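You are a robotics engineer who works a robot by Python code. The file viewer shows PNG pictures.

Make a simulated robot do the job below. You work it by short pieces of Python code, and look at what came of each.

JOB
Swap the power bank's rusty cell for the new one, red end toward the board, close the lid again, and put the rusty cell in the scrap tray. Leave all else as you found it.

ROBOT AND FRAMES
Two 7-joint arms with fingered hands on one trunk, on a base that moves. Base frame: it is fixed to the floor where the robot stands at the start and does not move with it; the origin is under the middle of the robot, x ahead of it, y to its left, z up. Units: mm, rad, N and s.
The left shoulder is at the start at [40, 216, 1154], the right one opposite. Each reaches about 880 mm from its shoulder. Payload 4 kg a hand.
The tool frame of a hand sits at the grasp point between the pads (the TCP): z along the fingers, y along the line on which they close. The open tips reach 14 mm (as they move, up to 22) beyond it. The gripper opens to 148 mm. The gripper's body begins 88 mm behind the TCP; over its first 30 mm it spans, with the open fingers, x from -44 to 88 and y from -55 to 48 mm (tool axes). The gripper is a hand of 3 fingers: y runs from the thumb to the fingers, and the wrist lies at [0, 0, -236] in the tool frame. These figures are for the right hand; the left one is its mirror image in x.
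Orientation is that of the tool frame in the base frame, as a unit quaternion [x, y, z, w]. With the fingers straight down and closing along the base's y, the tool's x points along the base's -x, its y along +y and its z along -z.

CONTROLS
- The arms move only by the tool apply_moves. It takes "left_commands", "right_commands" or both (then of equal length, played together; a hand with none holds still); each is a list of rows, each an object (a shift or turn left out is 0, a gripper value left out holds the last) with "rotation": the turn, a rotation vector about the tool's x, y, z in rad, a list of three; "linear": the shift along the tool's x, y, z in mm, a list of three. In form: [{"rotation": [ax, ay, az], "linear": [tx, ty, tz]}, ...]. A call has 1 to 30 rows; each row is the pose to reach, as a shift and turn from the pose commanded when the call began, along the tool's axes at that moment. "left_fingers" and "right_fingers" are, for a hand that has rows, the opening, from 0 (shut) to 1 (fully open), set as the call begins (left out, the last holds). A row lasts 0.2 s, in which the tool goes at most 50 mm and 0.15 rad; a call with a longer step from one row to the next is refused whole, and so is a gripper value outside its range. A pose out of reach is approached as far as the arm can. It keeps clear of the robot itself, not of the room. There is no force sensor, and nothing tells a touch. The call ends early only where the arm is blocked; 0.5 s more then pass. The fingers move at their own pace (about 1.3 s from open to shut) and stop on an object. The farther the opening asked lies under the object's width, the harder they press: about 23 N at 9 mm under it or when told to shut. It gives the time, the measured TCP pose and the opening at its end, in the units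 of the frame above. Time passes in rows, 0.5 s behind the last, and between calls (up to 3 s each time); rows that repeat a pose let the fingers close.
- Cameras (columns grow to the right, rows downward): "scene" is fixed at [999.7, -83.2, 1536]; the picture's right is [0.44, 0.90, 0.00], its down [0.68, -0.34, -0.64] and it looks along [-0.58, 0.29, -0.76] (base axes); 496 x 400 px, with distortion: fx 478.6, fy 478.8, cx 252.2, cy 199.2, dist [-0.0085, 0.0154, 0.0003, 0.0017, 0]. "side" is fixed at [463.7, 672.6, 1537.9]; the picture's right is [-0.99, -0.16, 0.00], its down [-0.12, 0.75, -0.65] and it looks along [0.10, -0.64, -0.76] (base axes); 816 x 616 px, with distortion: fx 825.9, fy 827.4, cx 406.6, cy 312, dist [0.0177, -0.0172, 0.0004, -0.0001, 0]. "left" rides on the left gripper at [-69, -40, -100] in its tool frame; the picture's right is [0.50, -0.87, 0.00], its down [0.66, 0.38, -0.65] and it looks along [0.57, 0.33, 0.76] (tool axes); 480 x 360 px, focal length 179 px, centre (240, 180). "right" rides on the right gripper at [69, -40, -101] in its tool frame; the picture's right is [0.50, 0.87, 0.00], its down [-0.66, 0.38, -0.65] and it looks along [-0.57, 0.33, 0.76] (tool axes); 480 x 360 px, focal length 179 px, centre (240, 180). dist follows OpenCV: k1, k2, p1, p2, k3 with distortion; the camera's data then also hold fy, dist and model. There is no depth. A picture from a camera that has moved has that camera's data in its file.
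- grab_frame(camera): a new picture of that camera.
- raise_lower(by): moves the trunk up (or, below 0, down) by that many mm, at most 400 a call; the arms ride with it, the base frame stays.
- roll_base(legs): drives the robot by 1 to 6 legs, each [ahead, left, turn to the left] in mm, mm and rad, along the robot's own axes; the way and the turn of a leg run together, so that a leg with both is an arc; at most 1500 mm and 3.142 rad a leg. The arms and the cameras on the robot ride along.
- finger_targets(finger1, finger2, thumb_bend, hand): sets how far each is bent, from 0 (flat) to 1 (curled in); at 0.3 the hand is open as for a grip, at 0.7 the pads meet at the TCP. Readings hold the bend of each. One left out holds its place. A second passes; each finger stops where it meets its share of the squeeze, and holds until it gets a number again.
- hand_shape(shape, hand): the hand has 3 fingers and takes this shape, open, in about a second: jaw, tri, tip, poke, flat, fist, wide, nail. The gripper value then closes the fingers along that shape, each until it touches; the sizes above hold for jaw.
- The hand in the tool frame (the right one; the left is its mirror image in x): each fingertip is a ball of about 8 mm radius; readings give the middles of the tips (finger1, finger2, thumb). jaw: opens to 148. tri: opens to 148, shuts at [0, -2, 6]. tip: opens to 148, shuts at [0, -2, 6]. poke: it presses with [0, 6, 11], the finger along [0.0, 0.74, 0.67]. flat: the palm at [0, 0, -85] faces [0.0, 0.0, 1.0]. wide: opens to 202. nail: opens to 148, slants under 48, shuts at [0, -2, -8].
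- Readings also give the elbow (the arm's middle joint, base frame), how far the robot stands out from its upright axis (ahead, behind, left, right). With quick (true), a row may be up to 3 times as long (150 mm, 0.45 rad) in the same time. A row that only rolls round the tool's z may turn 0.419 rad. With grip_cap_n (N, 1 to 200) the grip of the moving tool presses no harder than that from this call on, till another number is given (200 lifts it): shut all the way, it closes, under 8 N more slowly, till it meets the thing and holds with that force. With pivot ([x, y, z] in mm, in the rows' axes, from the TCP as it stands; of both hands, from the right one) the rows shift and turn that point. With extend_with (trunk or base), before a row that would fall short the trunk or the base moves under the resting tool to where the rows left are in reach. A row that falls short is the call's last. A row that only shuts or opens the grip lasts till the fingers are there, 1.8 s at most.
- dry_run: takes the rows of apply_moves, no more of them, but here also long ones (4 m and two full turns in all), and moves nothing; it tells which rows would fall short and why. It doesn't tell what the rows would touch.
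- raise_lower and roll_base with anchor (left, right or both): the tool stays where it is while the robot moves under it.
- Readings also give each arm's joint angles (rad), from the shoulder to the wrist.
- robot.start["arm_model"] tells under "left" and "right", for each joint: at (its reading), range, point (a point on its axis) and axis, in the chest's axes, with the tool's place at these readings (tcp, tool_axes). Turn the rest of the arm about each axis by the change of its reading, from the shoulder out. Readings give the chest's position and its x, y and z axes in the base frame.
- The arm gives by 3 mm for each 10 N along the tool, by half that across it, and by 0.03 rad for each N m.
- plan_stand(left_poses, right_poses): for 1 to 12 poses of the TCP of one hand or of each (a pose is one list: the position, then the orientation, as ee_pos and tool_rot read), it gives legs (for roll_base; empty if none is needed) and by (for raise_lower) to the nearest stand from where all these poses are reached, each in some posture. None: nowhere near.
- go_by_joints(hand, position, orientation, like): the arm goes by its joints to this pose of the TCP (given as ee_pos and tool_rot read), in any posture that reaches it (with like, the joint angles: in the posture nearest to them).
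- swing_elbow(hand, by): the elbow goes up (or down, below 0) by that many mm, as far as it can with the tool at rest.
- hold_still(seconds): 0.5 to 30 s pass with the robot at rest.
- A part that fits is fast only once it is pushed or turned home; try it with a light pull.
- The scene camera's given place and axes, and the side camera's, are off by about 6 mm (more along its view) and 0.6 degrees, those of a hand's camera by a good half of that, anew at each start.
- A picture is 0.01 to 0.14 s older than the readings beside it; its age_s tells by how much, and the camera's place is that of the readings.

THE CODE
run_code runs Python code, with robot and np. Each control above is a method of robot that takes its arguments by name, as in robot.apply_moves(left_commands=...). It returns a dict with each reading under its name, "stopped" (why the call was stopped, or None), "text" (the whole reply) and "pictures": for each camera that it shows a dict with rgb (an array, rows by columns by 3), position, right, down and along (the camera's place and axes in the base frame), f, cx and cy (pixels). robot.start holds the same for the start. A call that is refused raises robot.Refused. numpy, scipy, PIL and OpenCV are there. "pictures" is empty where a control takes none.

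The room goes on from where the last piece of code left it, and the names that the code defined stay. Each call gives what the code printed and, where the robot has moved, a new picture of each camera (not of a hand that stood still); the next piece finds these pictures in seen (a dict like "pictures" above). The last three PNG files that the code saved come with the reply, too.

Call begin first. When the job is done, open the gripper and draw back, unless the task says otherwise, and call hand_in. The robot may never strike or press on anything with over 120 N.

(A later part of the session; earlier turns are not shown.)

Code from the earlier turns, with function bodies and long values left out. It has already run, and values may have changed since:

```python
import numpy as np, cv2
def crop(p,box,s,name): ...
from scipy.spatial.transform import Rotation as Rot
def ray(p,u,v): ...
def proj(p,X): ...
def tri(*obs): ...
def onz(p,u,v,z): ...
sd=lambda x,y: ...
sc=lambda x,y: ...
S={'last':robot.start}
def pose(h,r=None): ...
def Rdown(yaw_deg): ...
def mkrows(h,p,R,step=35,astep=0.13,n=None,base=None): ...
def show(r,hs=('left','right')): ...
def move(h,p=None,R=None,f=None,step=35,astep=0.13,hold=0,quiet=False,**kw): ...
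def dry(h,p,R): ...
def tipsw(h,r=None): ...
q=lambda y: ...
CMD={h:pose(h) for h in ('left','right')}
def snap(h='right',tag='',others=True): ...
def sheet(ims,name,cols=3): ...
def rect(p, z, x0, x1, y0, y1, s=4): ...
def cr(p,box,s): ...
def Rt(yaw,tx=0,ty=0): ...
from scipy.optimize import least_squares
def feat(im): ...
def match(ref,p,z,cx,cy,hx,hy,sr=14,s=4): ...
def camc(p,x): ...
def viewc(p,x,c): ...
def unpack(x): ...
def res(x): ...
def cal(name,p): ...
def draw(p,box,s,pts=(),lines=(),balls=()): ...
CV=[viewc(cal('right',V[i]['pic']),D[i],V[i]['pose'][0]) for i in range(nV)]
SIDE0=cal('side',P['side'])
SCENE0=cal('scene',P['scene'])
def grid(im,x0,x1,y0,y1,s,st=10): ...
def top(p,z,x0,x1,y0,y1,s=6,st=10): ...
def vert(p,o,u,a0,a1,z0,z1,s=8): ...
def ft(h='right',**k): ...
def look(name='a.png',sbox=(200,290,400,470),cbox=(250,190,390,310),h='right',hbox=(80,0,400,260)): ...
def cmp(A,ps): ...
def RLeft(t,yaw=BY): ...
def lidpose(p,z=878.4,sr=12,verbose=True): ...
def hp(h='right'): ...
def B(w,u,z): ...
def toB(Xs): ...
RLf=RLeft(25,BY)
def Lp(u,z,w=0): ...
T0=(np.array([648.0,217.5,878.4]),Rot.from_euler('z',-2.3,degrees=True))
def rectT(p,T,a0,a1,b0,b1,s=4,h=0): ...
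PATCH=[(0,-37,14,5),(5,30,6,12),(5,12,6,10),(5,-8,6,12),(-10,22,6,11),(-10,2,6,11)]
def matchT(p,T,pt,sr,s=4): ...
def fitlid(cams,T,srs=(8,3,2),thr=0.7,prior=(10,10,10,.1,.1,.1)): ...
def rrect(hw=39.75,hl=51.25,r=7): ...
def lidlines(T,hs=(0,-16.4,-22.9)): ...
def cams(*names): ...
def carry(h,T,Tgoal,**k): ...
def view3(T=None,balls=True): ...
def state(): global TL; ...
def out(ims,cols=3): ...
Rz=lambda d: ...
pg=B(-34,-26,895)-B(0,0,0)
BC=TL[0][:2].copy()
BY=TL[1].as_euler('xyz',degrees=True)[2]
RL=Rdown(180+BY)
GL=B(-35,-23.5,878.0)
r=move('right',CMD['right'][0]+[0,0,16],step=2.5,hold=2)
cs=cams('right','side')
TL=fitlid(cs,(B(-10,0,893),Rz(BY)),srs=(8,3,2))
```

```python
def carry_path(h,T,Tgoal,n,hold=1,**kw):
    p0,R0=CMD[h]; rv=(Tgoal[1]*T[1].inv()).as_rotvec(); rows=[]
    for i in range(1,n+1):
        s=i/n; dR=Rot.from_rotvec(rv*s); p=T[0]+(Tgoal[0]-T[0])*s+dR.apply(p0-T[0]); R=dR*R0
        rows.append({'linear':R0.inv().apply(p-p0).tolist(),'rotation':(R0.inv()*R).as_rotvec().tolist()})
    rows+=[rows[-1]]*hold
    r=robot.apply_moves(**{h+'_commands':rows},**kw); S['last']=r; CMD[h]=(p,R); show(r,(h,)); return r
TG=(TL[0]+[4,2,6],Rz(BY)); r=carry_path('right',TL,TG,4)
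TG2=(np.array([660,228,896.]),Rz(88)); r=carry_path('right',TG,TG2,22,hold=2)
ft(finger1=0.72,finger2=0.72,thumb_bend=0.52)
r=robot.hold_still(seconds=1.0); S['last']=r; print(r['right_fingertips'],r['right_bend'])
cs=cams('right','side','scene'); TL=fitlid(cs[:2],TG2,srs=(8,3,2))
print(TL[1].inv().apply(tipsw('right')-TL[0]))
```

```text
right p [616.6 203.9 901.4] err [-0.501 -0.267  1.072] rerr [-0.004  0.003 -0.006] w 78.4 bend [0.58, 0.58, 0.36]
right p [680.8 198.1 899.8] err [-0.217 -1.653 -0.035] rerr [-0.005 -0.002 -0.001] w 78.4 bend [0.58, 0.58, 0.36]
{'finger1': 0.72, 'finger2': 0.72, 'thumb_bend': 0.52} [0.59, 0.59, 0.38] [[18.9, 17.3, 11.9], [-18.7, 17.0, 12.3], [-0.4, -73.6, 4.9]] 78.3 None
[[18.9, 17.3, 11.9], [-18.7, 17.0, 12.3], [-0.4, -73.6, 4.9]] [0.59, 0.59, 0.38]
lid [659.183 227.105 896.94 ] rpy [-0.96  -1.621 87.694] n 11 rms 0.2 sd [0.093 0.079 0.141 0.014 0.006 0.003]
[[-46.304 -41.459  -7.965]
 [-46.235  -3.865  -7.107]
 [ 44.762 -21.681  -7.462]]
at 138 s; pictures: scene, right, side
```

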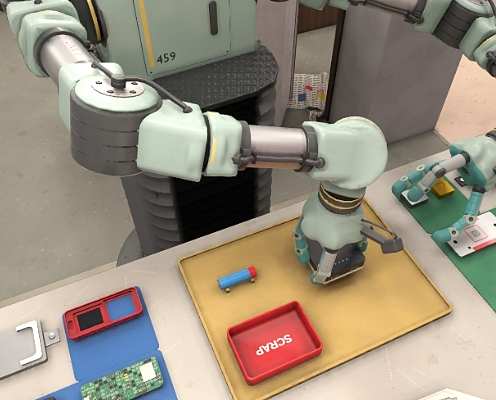

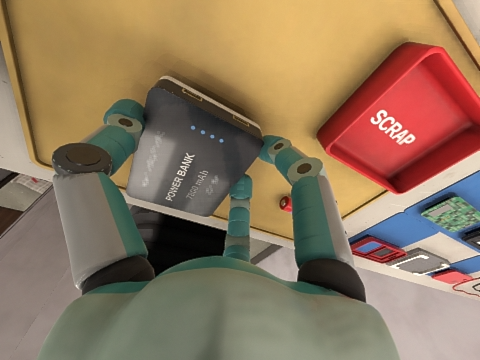

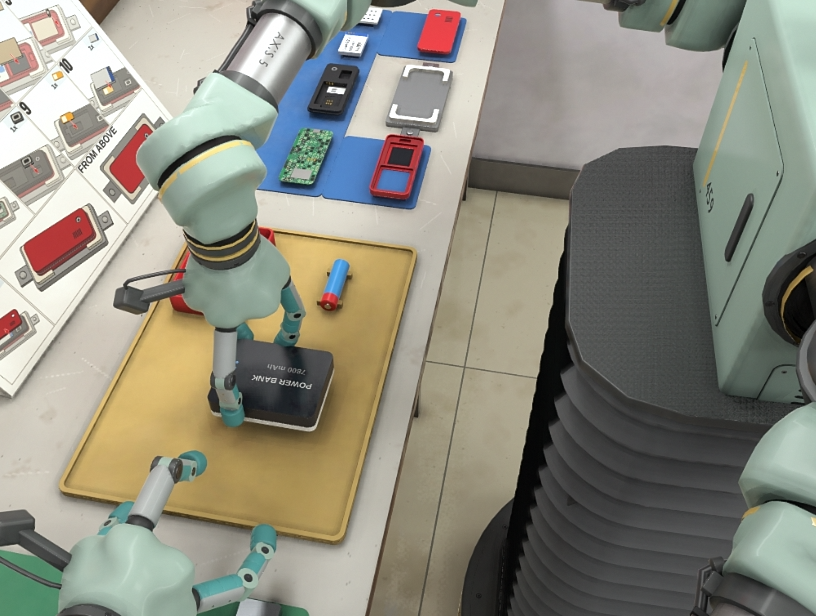

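```python
f1=np.array([-61,35.2,6.5]); f2=np.array([53,30.6,6.5])
def Lpose(T,w,h,t=25,du=0):
    # in the lid frame: the hand comes from +w
    R0=Rz(-90)*RLeft(t,0)
    ang=np.arctan2(f2[1]-f1[1],f2[0]-f1[0]); Rl=R0*Rot.from_euler('z',-ang)
    p=np.array([w,du,h])-Rl.apply((f1+f2)/2)
    return T[0]+T[1].apply(p),T[1]*Rl
inT=lambda T,Xs:T[1].inv().apply(Xs-T[0]).round(1)
p,R=Lpose(TL,26,-19.3); print(inT(TL,p+R.apply([f1,f2])),p)
dry('left',p,R)
ft('left',finger1=0.31,finger2=0.36,thumb_bend=0.63)
r=move('left',*Lpose(TL,95,-12),step=20,astep=0.05,hold=1); print(inT(TL,tipsw('left')))
r=move('left',*Lpose(TL,52,-19),step=10,hold=1); print(inT(TL,tipsw('left')))
```

```text
[[ 26.  -57.  -19.3]
 [ 26.   57.  -19.3]] [654.358 245.005 910.449]
every row is in reach
left fingertips at the last pose, as now bent (base frame): [[712.0, 250.0, 882.0], [602.0, 257.0, 876.0], [653.0, 229.0, 929.0]]
{'finger1': 0.31, 'finger2': 0.36, 'thumb_bend': 0.63} [0.32, 0.36, 0.63] [[-68.0, 38.4, 6.0], [61.3, 35.2, 6.4], [-0.9, -21.2, 5.8]] 75.7 None
left p [656.9 313.4 918.2] err [-0.103 -0.32  -1.497] rerr [ 0.004  0.007 -0.004] w 77.0 bend [0.31, 0.36, 0.63]
[[ 96.4 -65.3 -17.8]
 [ 97.2  65.5 -17.5]
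 [ 72.4   5.3  35.6]]
left p [658.  271.4 910.8] err [ 2.602  0.435 -0.685] rerr [ 0.001  0.006 -0.002] w 77.0 bend [0.31, 0.36, 0.63]
[[ 54.4 -68.  -24. ]
 [ 54.8  62.8 -23.8]
 [ 30.4   2.6  29.4]]
at 142 s; pictures: scene, left, side
```

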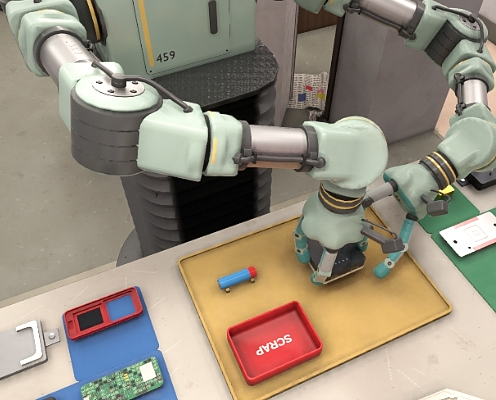

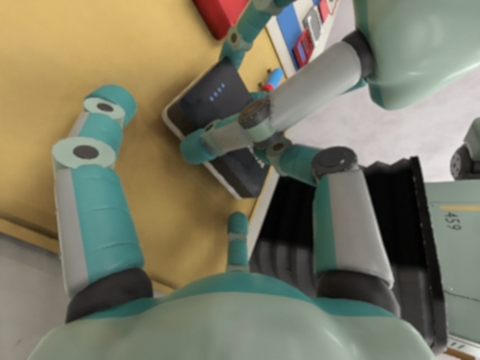

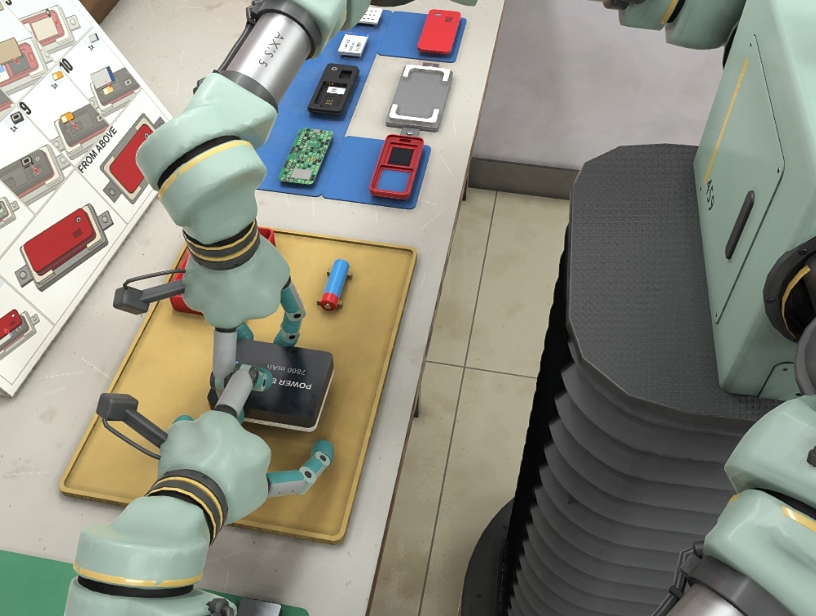

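```python
r=move('left',*Lpose(TL,26,-18.8,du=1.5),step=5,hold=1); print(inT(TL,tipsw('left')))
ft('left',finger1=0.345,finger2=0.395); print(inT(TL,tipsw('left')))
cs=cams('right','side'); T_=fitlid(cs,TL,srs=(4,2))
cs=view3(TL)
```

```text
left p [654.4 246.1 909.6] err [ 1.55   1.048 -1.324] rerr [ 0.004  0.007 -0.004] w 77.0 bend [0.31, 0.36, 0.63]
[[ 28.9 -65.4 -24.5]
 [ 29.6  65.4 -24.2]
 [  4.9   5.2  28.9]]
{'finger1': 0.345, 'finger2': 0.395} [0.34, 0.39, 0.63] [[-64.6, 36.7, 5.4], [57.3, 33.8, 6.6], [-0.9, -21.2, 5.8]] 72.5 None
[[ 28.5 -60.2 -21.4]
 [ 28.9  61.7 -23. ]
 [  4.9   5.6  28.9]]
lid [659.545 227.498 895.308] rpy [ 1.282 -2.181 87.726] n 8 rms 0.2 sd [0.129 0.084 0.172 0.021 0.008 0.004]
at 145 s; pictures: scene, left, side, v5.png
```

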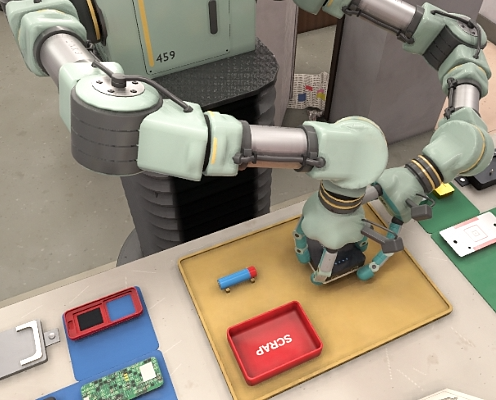

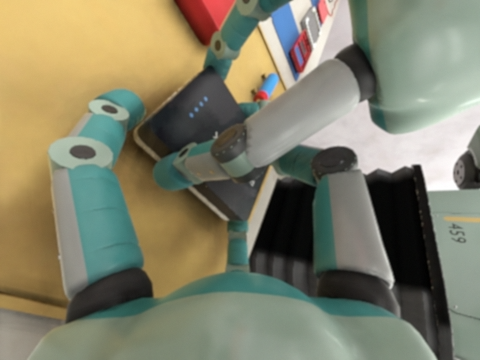

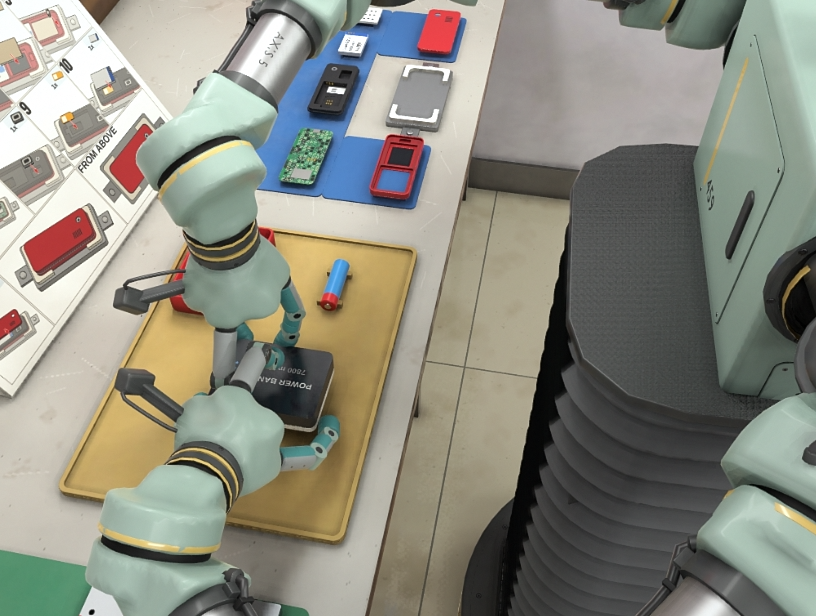

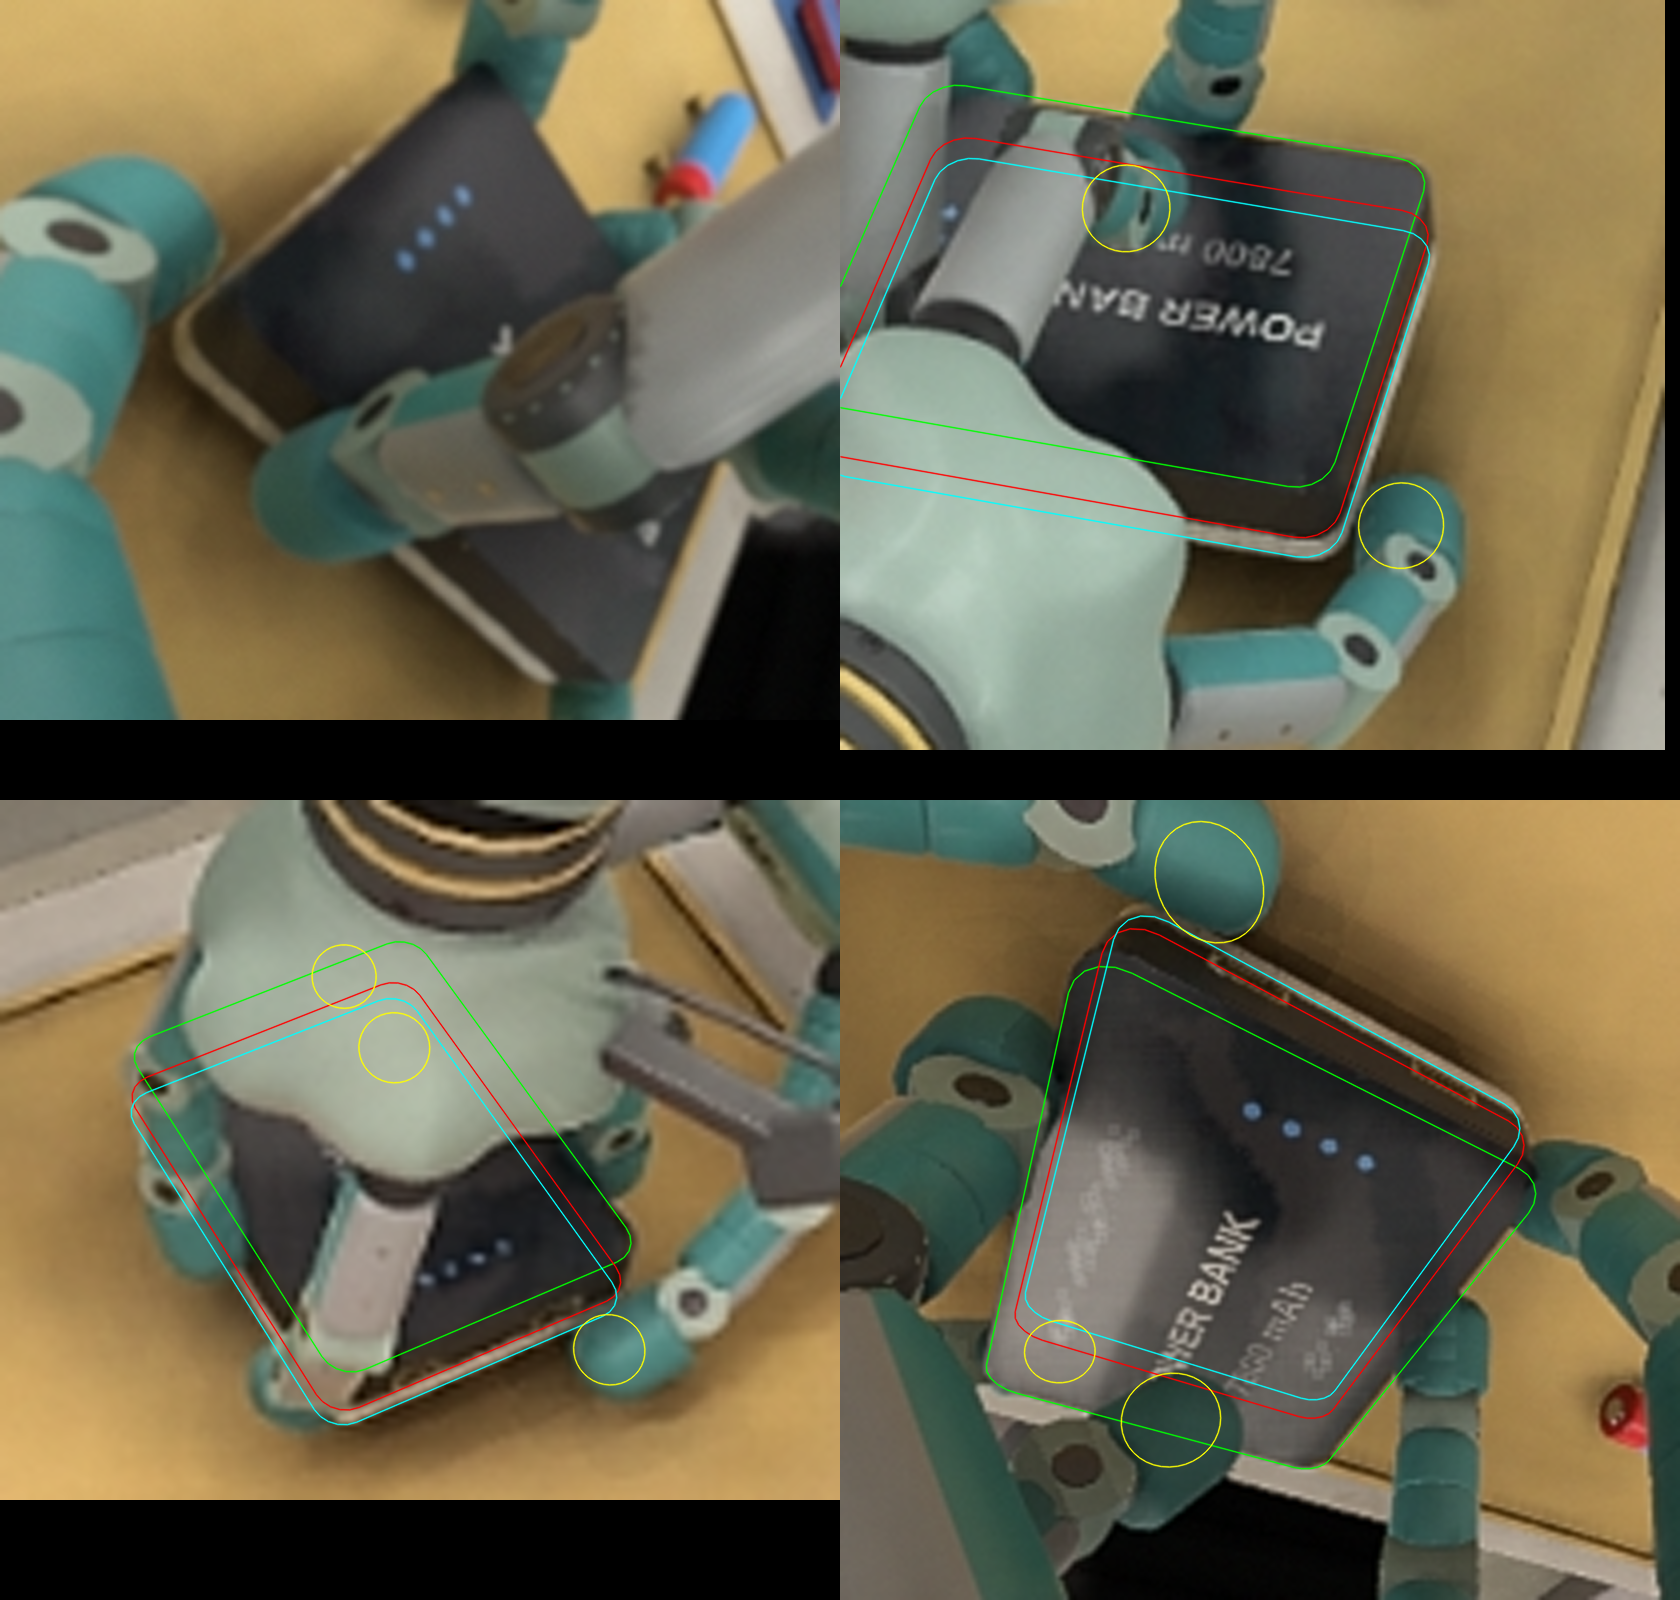

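```python
from scipy.ndimage import map_coordinates
DIM=dict(hw=39.75,hl=51.25,sk=16.4)
def side_pts(dim):
    o=[]
    for n,t,dn,dt in [((1,0),(0,1),'hw','hl'),((-1,0),(0,1),'hw','hl'),((0,1),(1,0),'hl','hw'),((0,-1),(1,0),'hl','hw')]:
        L=(51.25 if dt=='hl' else 39.75)-9
        for s in np.arange(-L,L+.1,3.0): o.append((np.array(n+(0,),float),np.array(t+(0,),float),dn,s))
    return o
def edge_obs(p,T,sr=3.0,dim=DIM):
    im=p['rgb'].astype(np.float32); ob=[]
    for n,t,dn,s in side_pts(dim):
        q=n*dim[dn]+t*s; W=T[0]+T[1].apply(q); c=(p['position']-W)@T[1].apply(n)/np.linalg.norm(p['position']-W)
        if abs(c)<0.06: continue
        low=c>0
        if low and n[1]==-1 and 9<abs(s)<27: continue
        q=q+[0,0,-dim['sk']*low]
        a,b,c_=proj(p,T[0]+T[1].apply([q,q+t,q+n+[0,0,-1.*low]])); tt=(b-a)/np.linalg.norm(b-a); nn=np.array([-tt[1],tt[0]]); nn*=np.sign(nn@(c_-a))
        ds=np.arange(-sr-2,sr+2.01,.25); pts=a+ds[:,None]*nn
        if pts.min()<2 or pts[:,0].max()>im.shape[1]-3 or pts[:,1].max()>im.shape[0]-3: continue
        pr=np.mean([np.stack([map_coordinates(im[...,k],(pts+e*tt)[:,::-1].T,order=1) for k in range(3)],1) for e in(-1,0,1)],0)
        g=pr[4:,0]-pr[:-4,0]; i=np.argmax(g[6:-6])+6
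        if g[i]<18 or i in(6,len(g)-7): continue
        din,dout=pr[max(i+2-7,0)],pr[min(i+2+5,len(pr)-1)]
        if din[0]>115 or din[1]-din[0]>8 or dout[0]<dout[1] or dout[0]-din[0]<30: continue
        w=np.clip(g[i-3:i+4]-g[i]*.5,0,None); d=(ds[i-1:i+6]*w).sum()/w.sum()
        ob.append((p,n,t,dn,s,low,a+d*nn,nn))
    return ob
def edge_res(ob,T,dim):
    r=[]
    for p in {id(o[0]):o[0] for o in ob}.values():
        oo=[o for o in ob if o[0] is p]
        Q=np.array([o[1]*dim[o[3]]+o[2]*o[4]+[0,0,-dim['sk']*o[5]] for o in oo])
        r.append(((proj(p,T[0]+T[1].apply(Q))-np.array([o[6] for o in oo]))*np.array([o[7] for o in oo])).sum(1))
    return np.concatenate(r)
ob=sum([edge_obs(p,T0) for p in CV[:12]],[])
dd=lambda x:dict(hw=39.75+x[0],hl=51.25+x[1],sk=16.4+x[2])
Tx=lambda x:(T0[0]+[x[3],x[4],x[6]],Rz(x[5])*T0[1])
s_=least_squares(lambda x:edge_res(ob,Tx(x),dd(x))/.25,np.zeros(7),loss='soft_l1'); print(len(ob),s_.x,np.std(s_.fun)*.25)
for nm,p in(('side',SIDE0),('scene',SCENE0)):
    o=edge_obs(p,Tx(s_.x)); print(nm,len(o),edge_res(o,Tx(s_.x),dd(s_.x)).round(1))
```

```text
980 [-0.002  0.485 -0.228 -0.211  0.453 -0.103 -0.181] 0.20260731768927
side 100 [ 0.2  0.2  0.1  0.   0.1  0.1  0.1  0.1  0.1  0.2  0.2  0.1  0.1  0.2  0.2  0.2  0.1  0.1  0.2  0.2  0.2  0.1  0.2  0.2  0.2  0.1  0.1  0.2  0.3 -0.1 -0.1
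 -0.2 -0.2 -0.2 -0.1 -0.1 -0.2 -0.2 -0.2 -0.2 -0.1 -0.1 -0.2 -0.2 -0.3 -0.2 -0.3 -0.2 -0.2 -0.3 -0.4 -0.3 -0.2 -0.2 -0.2 -0.4 -0.3 -0.2  0.   0.1 -0.1  0.
 -0.1  0.  -0.   0.1  0.1  0.1 -0.2 -0.1 -0.2 -0.1 -0.3 -0.1 -0.  -0.1 -0.  -0.2 -0.1 -0.1 -0.2 -0.1 -0.3 -0.2 -0.2 -0.2 -0.2 -0.2 -0.  -0.1 -0.   0.1 -0.1
 -0.  -0.2  0.  -0.2 -0.   0.2  0. ]
scene 88 [ 0.1 -0.1  0.   0.1  0.1  0.1  0.1  0.   0.1 -0.1 -0.1  0.2  0.1  0.   0.  -0.1  0.   0.1  0.1  0.1  0.  -0.   0.  -0.1 -0.   0.2  0.2  0.1  0.1 -0.   0.
  0.  -0.  -0.1 -0.1 -0.   0.   0.   0.   0.   0.  -0.1 -0.1  0.   0.1  0.   0.   0.   0.  -0.1 -0.1 -0.   0.1  0.1  0.1  0.   0.  -0.   0.1  0.1  0.1  0.1
  0.1  0.1  0.1  0.1  0.1  0.1  0.   0.  -0.  -0.   0.   0.  -0.1 -0.1  0.   0.  -0.1 -0.3 -0.3  0.   0.  -0.1 -0.1 -0.1 -0.3  0.1]
at 145 s; pictures: none, as the robot has not moved
```

```python
T0=(np.array([647.79,217.95,878.35]),Rz(-2.4)); DIM.update(hl=51.7,sk=16.25)
def fitlid2(cs,T,hand=(0,),its=(3,2,1.5),prior=(10,10,10,.1,.1,.1),tool='right',txt=True):
    Ti=T; c0=pose(tool)[0]; nh=len(hand); x=np.zeros(6+6*nh); cc=list(cs)
    for sr in its:
        ob=[edge_obs(p,T,sr) for p in cc]; po=[]
        for k,p in enumerate(cc):
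            if txt and p['rgb'].shape[0]!=400:
                for pt in PATCH:
                    uv,mx=matchT(p,T,pt,3)
                    if mx>0.8: po.append((k,np.array([pt[0],pt[1],0.]),uv))
        def mk(x):
            c=list(cs)
            for j,k in enumerate(hand): c[k]=viewc(cs[k],x[6+6*j:12+6*j],c0)
            return (Ti[0]+x[:3],Rot.from_rotvec(x[3:6])*Ti[1]),c
        def rs(x):
            T,c=mk(x); r=[edge_res([(c[k],)+o[1:] for o in ob[k]],T,DIM)/.5 for k in range(len(c)) if ob[k]]
            r+=[(proj(c[k],T[0]+T[1].apply(q))[0]-uv)/.25 for k,q,uv in po]
            return np.concatenate(r+[x[:6]/np.array(prior),x[6:]/np.tile([.6,.6,.6,.003,.003,.003],nh)])
        s_=least_squares(rs,x,loss='cauchy',f_scale=1.5,x_scale='jac'); x=s_.x; T,cc=mk(x)
    print('lid',T[0],'rpy',T[1].as_euler('xyz',degrees=True),'n',[len(o) for o in ob],len(po),'med',np.median(np.abs(s_.fun)).round(2),'hand',x[6:9])
    return T
cs=cams('right','side','scene')
TL=fitlid2(cs,T_); TLb=fitlid2(cs,(np.array([659.2,227.1,896.9]),Rot.from_euler('xyz',[-.96,-1.6,87.7],degrees=True)))
print(inT(TL,tipsw('left')),inT(TL,tipsw('right')))
```

```text
lid [658.544 228.097 897.29 ] rpy [ 0.027 -1.825 87.658] n [34, 44, 17] 7 med 0.2 hand [-1.922  0.52   0.675]
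lid [658.544 228.097 897.289] rpy [ 0.023 -1.826 87.66 ] n [34, 44, 17] 7 med 0.19 hand [-1.922  0.521  0.674]
[[ 27.5 -61.2 -20.8]
 [ 27.8  60.7 -24.5]
 [  4.1   5.4  28.4]] [[-46.7 -42.2  -7.2]
 [-46.6  -4.6  -7. ]
 [ 44.4 -22.3  -7.4]]
at 145 s; pictures: none, as the robot has not moved
```

```python
p,R=Lpose(TL,26,-18.6,du=1.5)
R=Rot.from_rotvec([0,0.006,0])*R
r=move('left',p,R,step=2,hold=2); print(inT(TL,tipsw('left')))
ft('left',finger1=0.365,finger2=0.415); print(inT(TL,tipsw('left')))
```

```text
left p [653.7 246.  911.5] err [ 1.247  0.021 -0.156] rerr [ 0.005  0.002 -0.001] w 72.0 bend [0.34, 0.39, 0.63]
[[ 27.7 -60.2 -20. ]
 [ 27.7  61.7 -21.4]
 [  3.8   5.4  30.3]]
{'finger1': 0.365, 'finger2': 0.415} [0.36, 0.41, 0.63] [[-61.7, 35.6, 4.7], [53.7, 29.7, 6.0], [-0.9, -21.2, 5.8]] 69.6 None
[[ 27.7 -57.3 -18.6]
 [ 26.5  58.3 -17.4]
 [  3.8   5.6  30.4]]
at 147 s; pictures: scene, side
```

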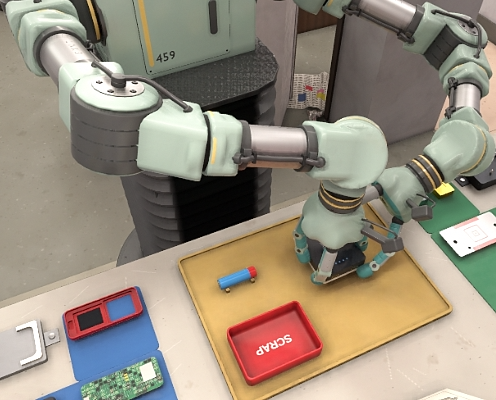

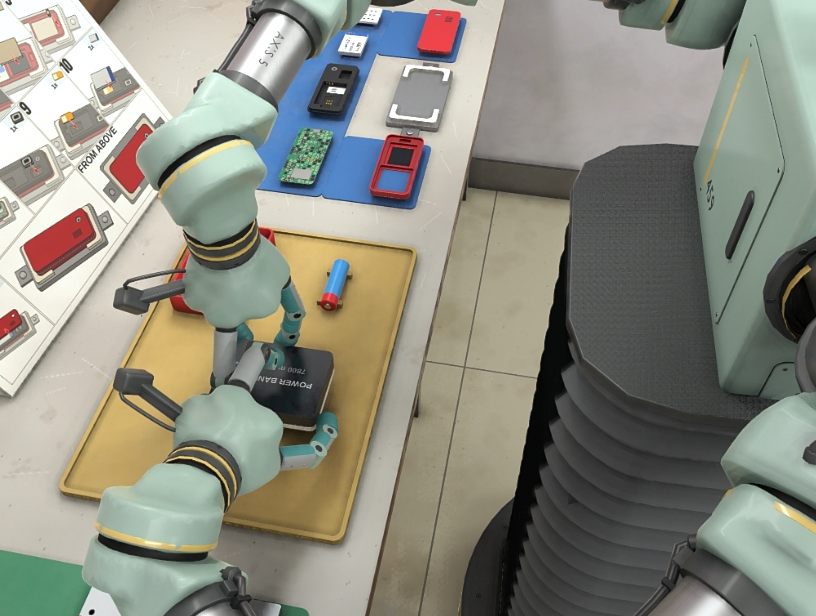

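```python
r=move('left',CMD['left'][0]+[0,0,-1.2],step=2,hold=1)
ft('left',finger1=0.52,finger2=0.56)
r=robot.hold_still(seconds=0.5); S['last']=r
pL=CMD['left'][0].copy(); pR=CMD['right'][0].copy()
def state():
    global TL
    cs=cams('right','side','scene','left'); TL=fitlid2(cs[:3],TL,its=(4,3,2,1.5))
    r=S['last']
    print('  L',inT(TL,tipsw('left')).tolist(),r['left_fingertips'][:2]); print('  R',inT(TL,tipsw('right')).tolist(),r['right_fingertips'])
    return [cr(cs[3],(110,60,280,230),4),cr(cs[1],(250,345,350,445),6),cr(cs[0],(125,35,295,205),4)]
ims=state()
r=move('left',pL+[0,0,-5],step=2,hold=1)
r=move('right',pR+[0,0,5],step=2,hold=1); ims+=state()
out(ims,3)
```

```text
left p [654.2 245.5 911. ] err [ 1.747 -0.479  0.544] rerr [ 0.004 -0.    -0.005] w 69.3 bend [0.36, 0.41, 0.63]
{'finger1': 0.52, 'finger2': 0.56} [0.36, 0.42, 0.63] [[-61.8, 34.2, 6.0], [52.9, 27.6, 6.2], [-0.9, -21.2, 5.8]] 67.3 None
lid [658.748 227.271 898.707] rpy [ 0.88  -2.255 88.133] n [32, 44, 17] 8 med 0.15 hand [-0.838  0.353  1.316]
  L [[26.7, -57.8, -20.4], [27.1, 57.1, -19.5], [5.4, 5.9, 27.3]] [[-61.8, 34.2, 6.0], [52.9, 27.6, 6.2]]
  R [[-44.1, -41.5, -7.8], [-43.4, -4.2, -7.4], [46.9, -22.9, -8.4]] [[18.9, 17.3, 11.9], [-18.4, 16.7, 11.6], [0.1, -73.4, 4.8]]
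left p [654.6 246.  904.8] err [ 2.147  0.021 -0.656] rerr [ 0.005  0.001 -0.003] w 66.4 bend [0.37, 0.42, 0.63]
right p [679.4 197.8 904.5] err [-1.617 -1.953 -0.335] rerr [-0.007 -0.    -0.001] w 78.3 bend [0.59, 0.59, 0.39]
lid [658.342 226.445 900.098] rpy [-0.77  -0.747 87.706] n [33, 44, 18] 6 med 0.14 hand [-0.035 -0.49   0.387]
  L [[26.2, -56.7, -22.3], [26.3, 56.9, -21.8], [4.9, 4.6, 22.5]] [[-60.9, 30.0, 6.0], [52.7, 26.6, 7.0]]
  R [[-46.5, -40.5, -7.1], [-45.3, -3.6, -5.4], [45.2, -21.5, -5.1]] [[18.5, 18.2, 12.2], [-18.4, 16.7, 11.6], [0.1, -73.4, 4.8]]
at 150 s; pictures: scene, right, left, side, v6.png
```

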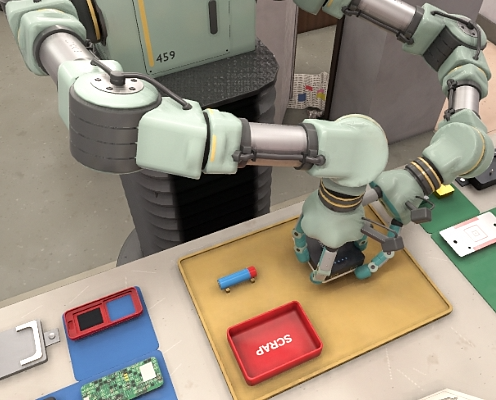

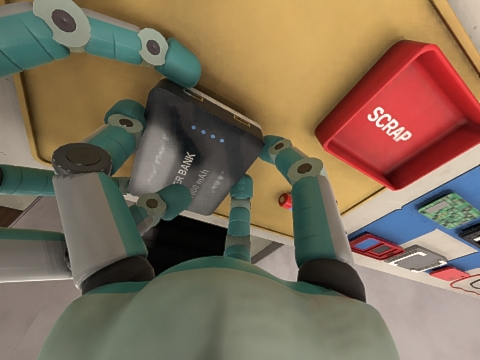

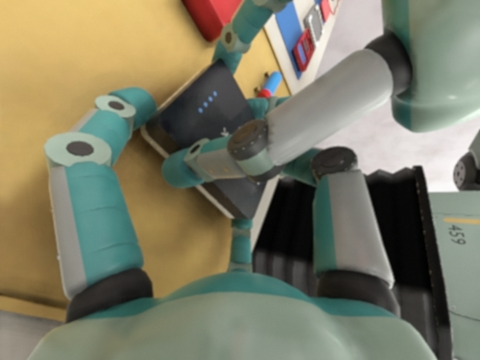

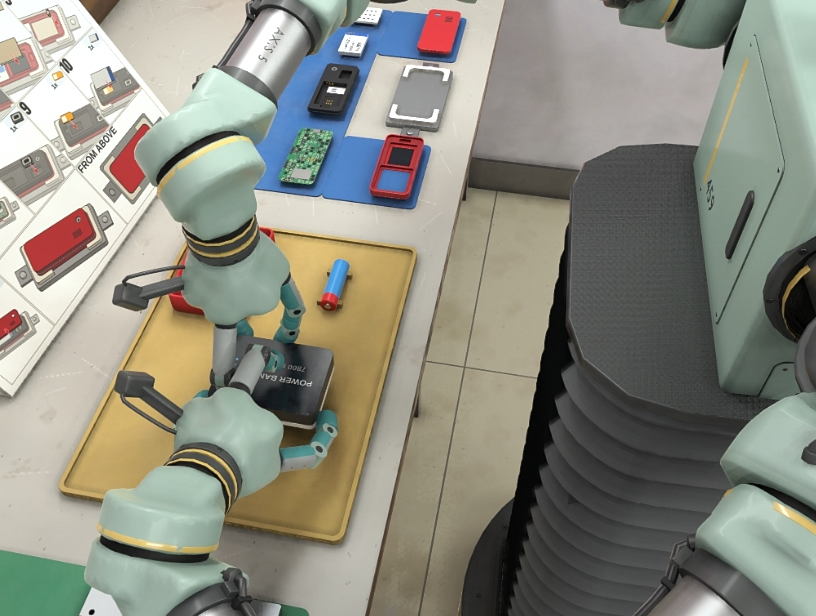

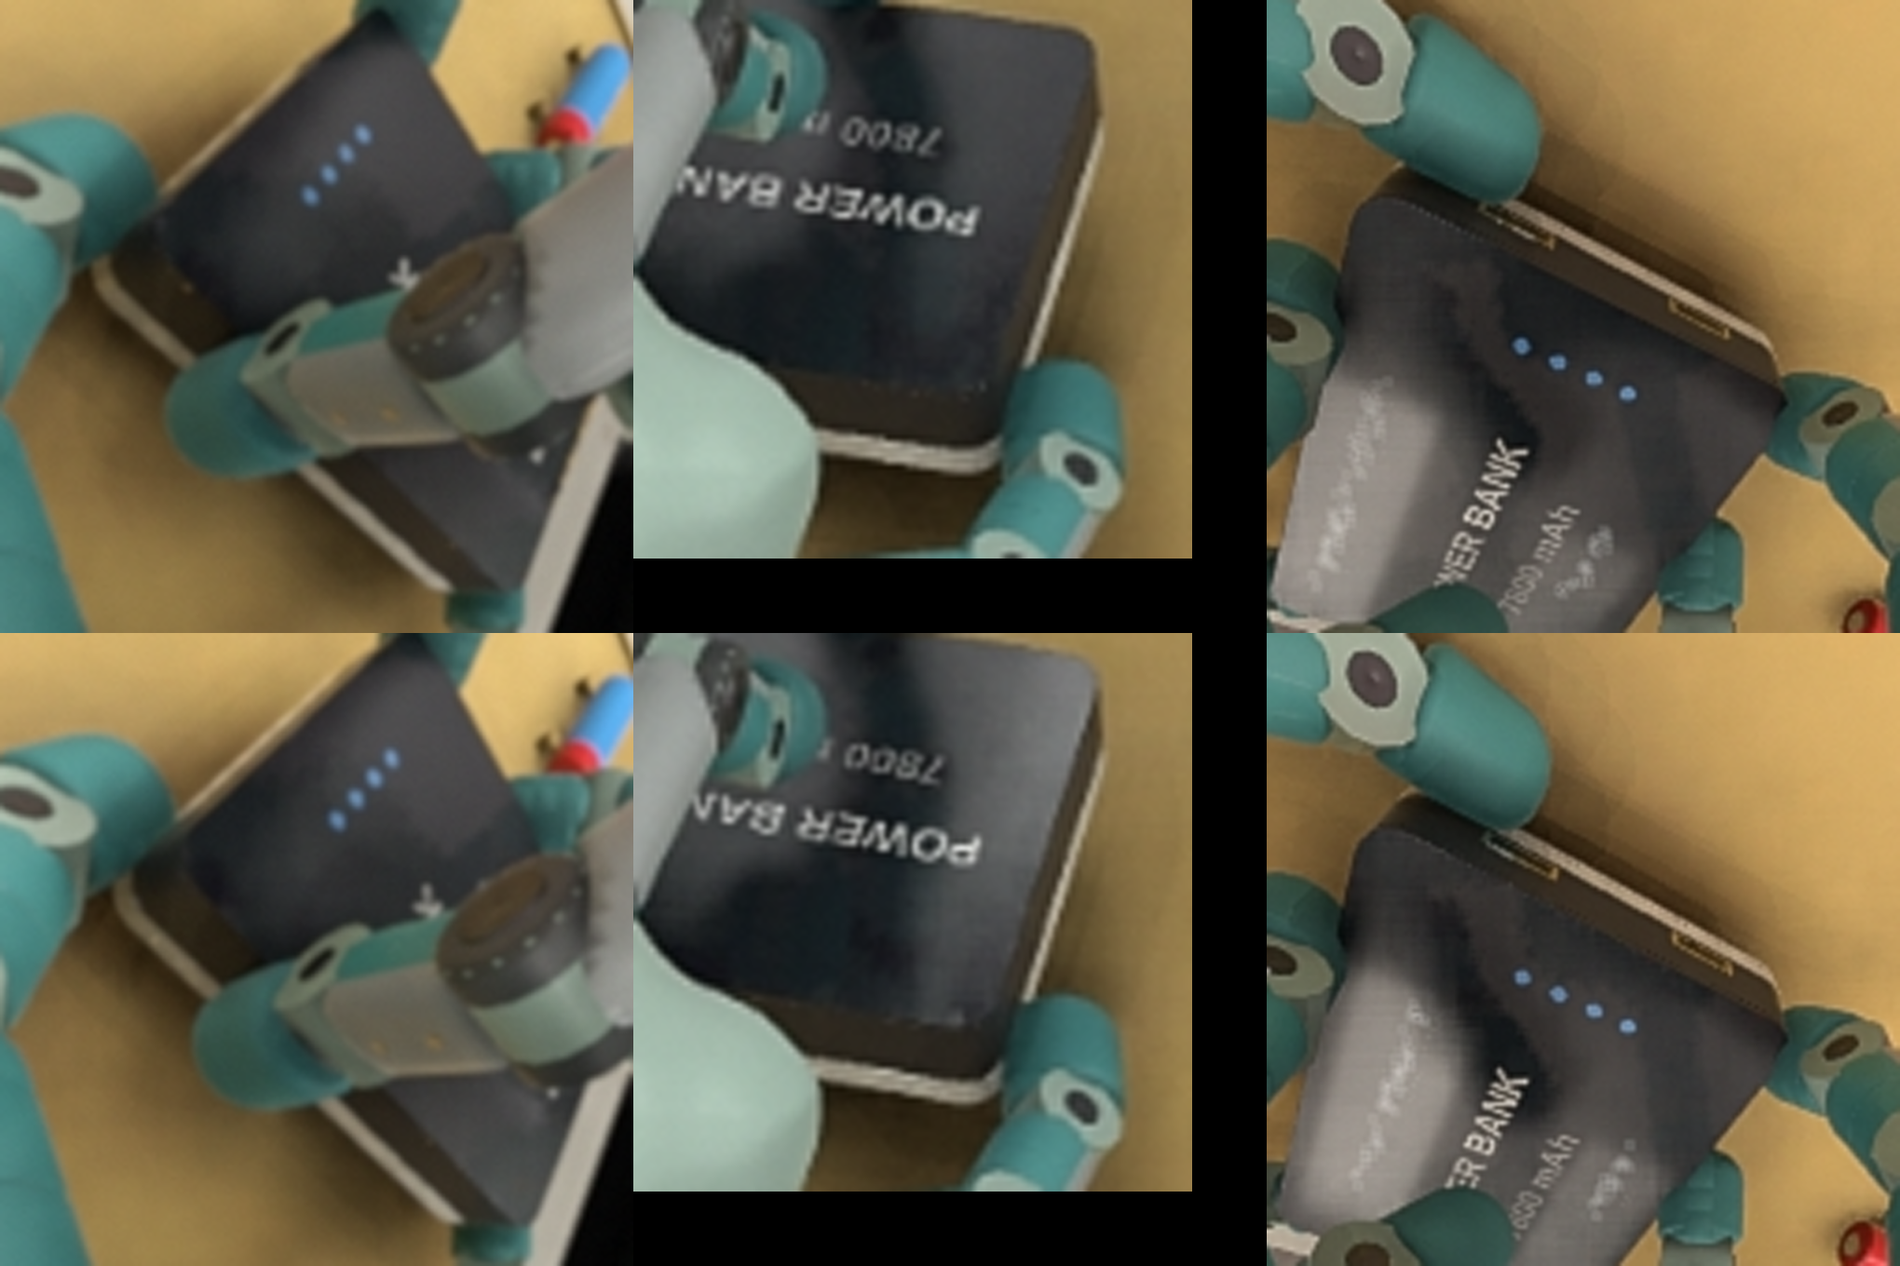

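```python
r=move('right',pR+[0,0,9],step=4,hold=0); ims=state()
out(ims,3)
```

```text
right p [681.4 199.  910. ] err [ 0.383 -0.753  1.165] rerr [-0.001 -0.004 -0.003] w 78.2 bend [0.59, 0.59, 0.39]
lid [660.188 227.141 903.779] rpy [-7.774 -1.963 87.611] n [36, 38, 18] 5 med 0.16 hand [-0.939  0.296  0.749]
  L [[24.4, -38.2, -32.3], [25.7, 56.5, -20.1], [4.8, 5.0, 17.7]] [[-48.9, 28.2, 6.2], [46.6, 26.4, 6.3]]
  R [[-45.3, -39.9, -8.9], [-46.5, -4.6, -3.7], [45.8, -21.1, -6.5]] [[18.4, 17.5, 11.7], [-17.3, 18.5, 12.0], [0.1, -73.4, 4.8]]
at 151 s; pictures: scene, right, left, side, v7.png
```

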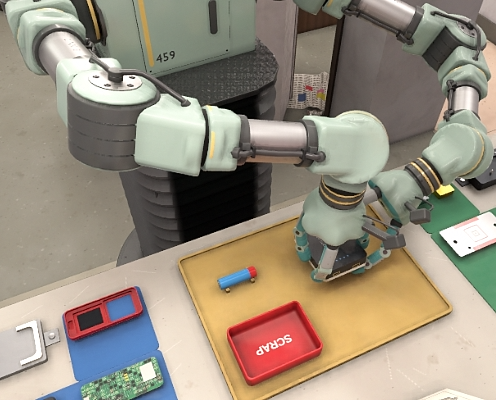

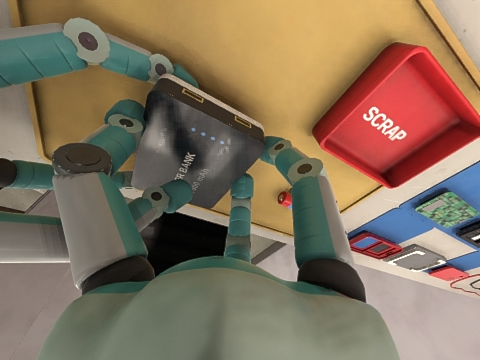

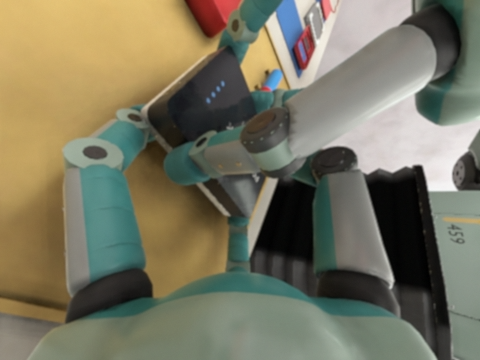

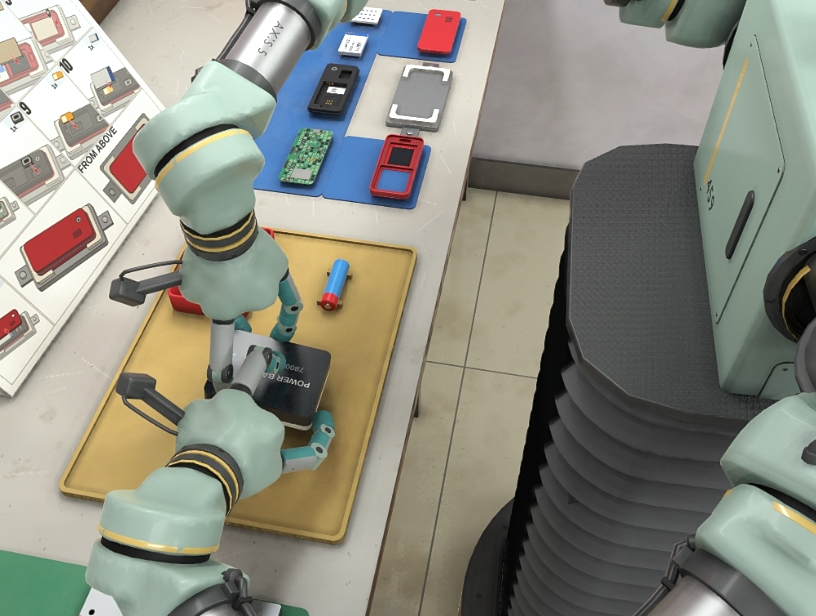

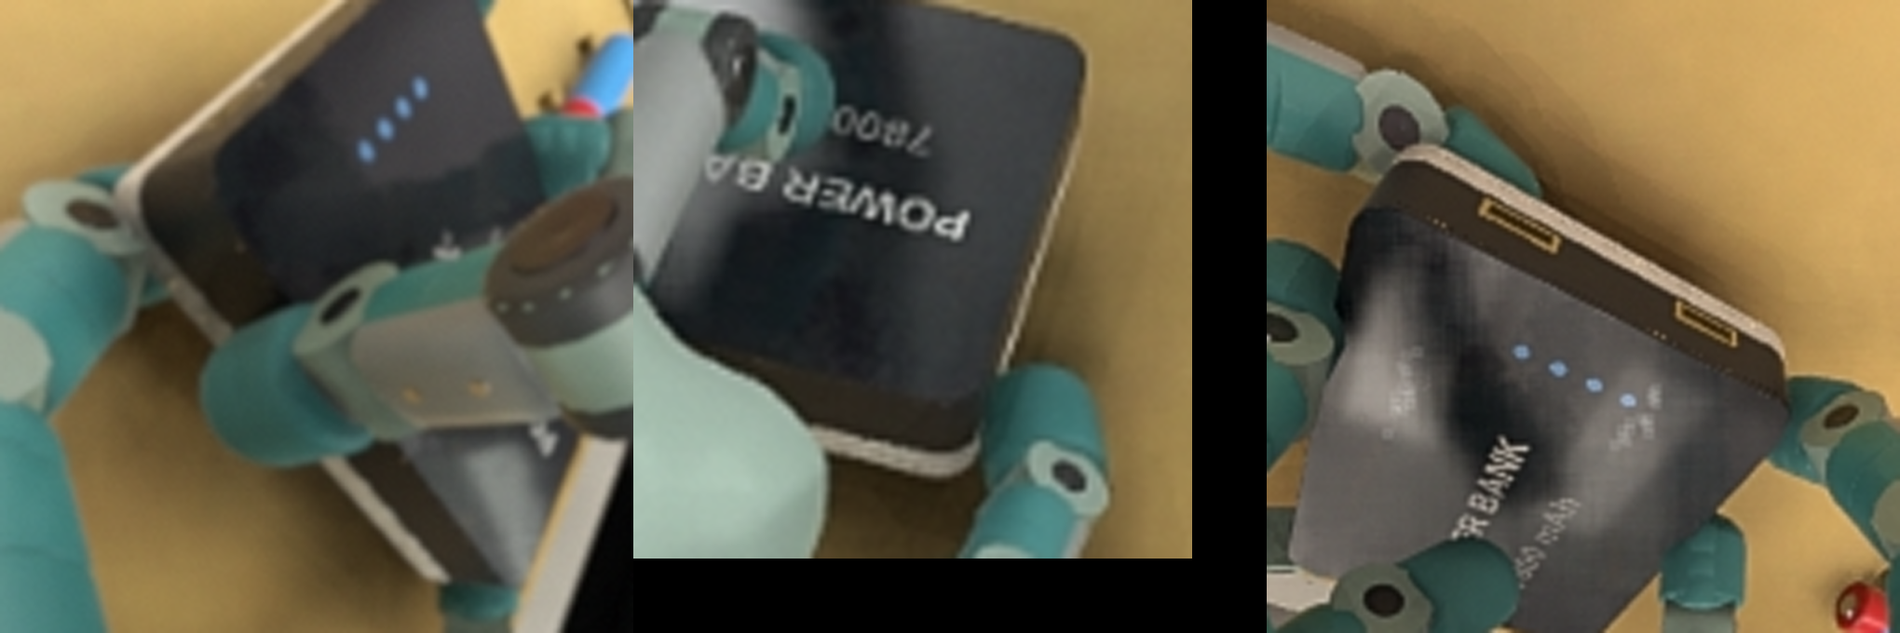

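```python
ft('left',finger1=0.29,finger2=0.35)
pl,Rl=CMD['left']
r=move('left',pl+[0,40,5],step=8,hold=0)
r=move('left',pl+[0,110,25],step=20,hold=0)
cs=cams('right','side','scene'); TL=fitlid2(cs,TL,its=(6,4,3,2,1.5)); print(inT(TL,tipsw('right')))
TG=(np.array([660,228,883.]),Rz(88))
r=carry('right',TL,TG,step=4,astep=0.03,hold=1)
cs=cams('right','side','scene'); TL=fitlid2(cs,TG,its=(4,3,2,1.5))
r=move('right',CMD['right'][0]+[0,0,877.8-TL[0][2]],step=1.5,hold=2)
cs=cams('right','side','scene'); TL=fitlid2(cs,(TL[0]-[0,0,4.5],TL[1]),its=(4,3,2,1.5)); print(inT(TL,tipsw('right')),r['right_fingertips'])
```

```text
{'finger1': 0.29, 'finger2': 0.35} [0.29, 0.35, 0.63] [[-73.4, 42.1, 4.8], [62.2, 35.8, 5.8], [-0.9, -21.2, 5.8]] 81.3 None
left p [654.5 285.9 909.5] err [ 2.047 -0.079 -0.956] rerr [ 0.004 -0.002 -0.004] w 81.6 bend [0.28, 0.35, 0.63]
left p [652.5 356.5 928.4] err [ 0.047  0.521 -2.056] rerr [ 0.005 -0.001 -0.002] w 81.6 bend [0.28, 0.35, 0.63]
lid [658.067 227.87  903.928] rpy [-5.43  -2.018 87.625] n [61, 52, 17] 11 med 0.13 hand [-0.637  0.288  0.114]
[[-46.6 -41.5  -8.7]
 [-46.4  -6.4  -5.1]
 [ 44.4 -22.7  -7. ]]
right p [684.2 200.8 886.1] err [ 0.613  0.593 -0.454] rerr [ 0.002  0.004 -0.001] w 77.9 bend [0.59, 0.59, 0.39]
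lid [660.277 227.675 883.146] rpy [ 0.151  0.029 88.137] n [57, 60, 17] 9 med 0.19 hand [-0.148 -0.198  0.175]
right p [684.  199.5 882.5] err [ 0.413 -0.707  1.292] rerr [ 0.002  0.004 -0.001] w 77.9 bend [0.59, 0.59, 0.39]
lid [660.515 227.876 878.381] rpy [ 0.037 -0.047 88.031] n [60, 60, 16] 12 med 0.16 hand [-0.785  0.112  0.145]
[[-45.8 -41.6  -8.2]
 [-45.6  -6.6  -4.7]
 [ 45.2 -22.7  -6.3]] [[18.4, 17.5, 11.7], [-16.8, 17.0, 12.3], [0.1, -73.4, 4.8]]
at 159 s; pictures: scene, right, left, side
```

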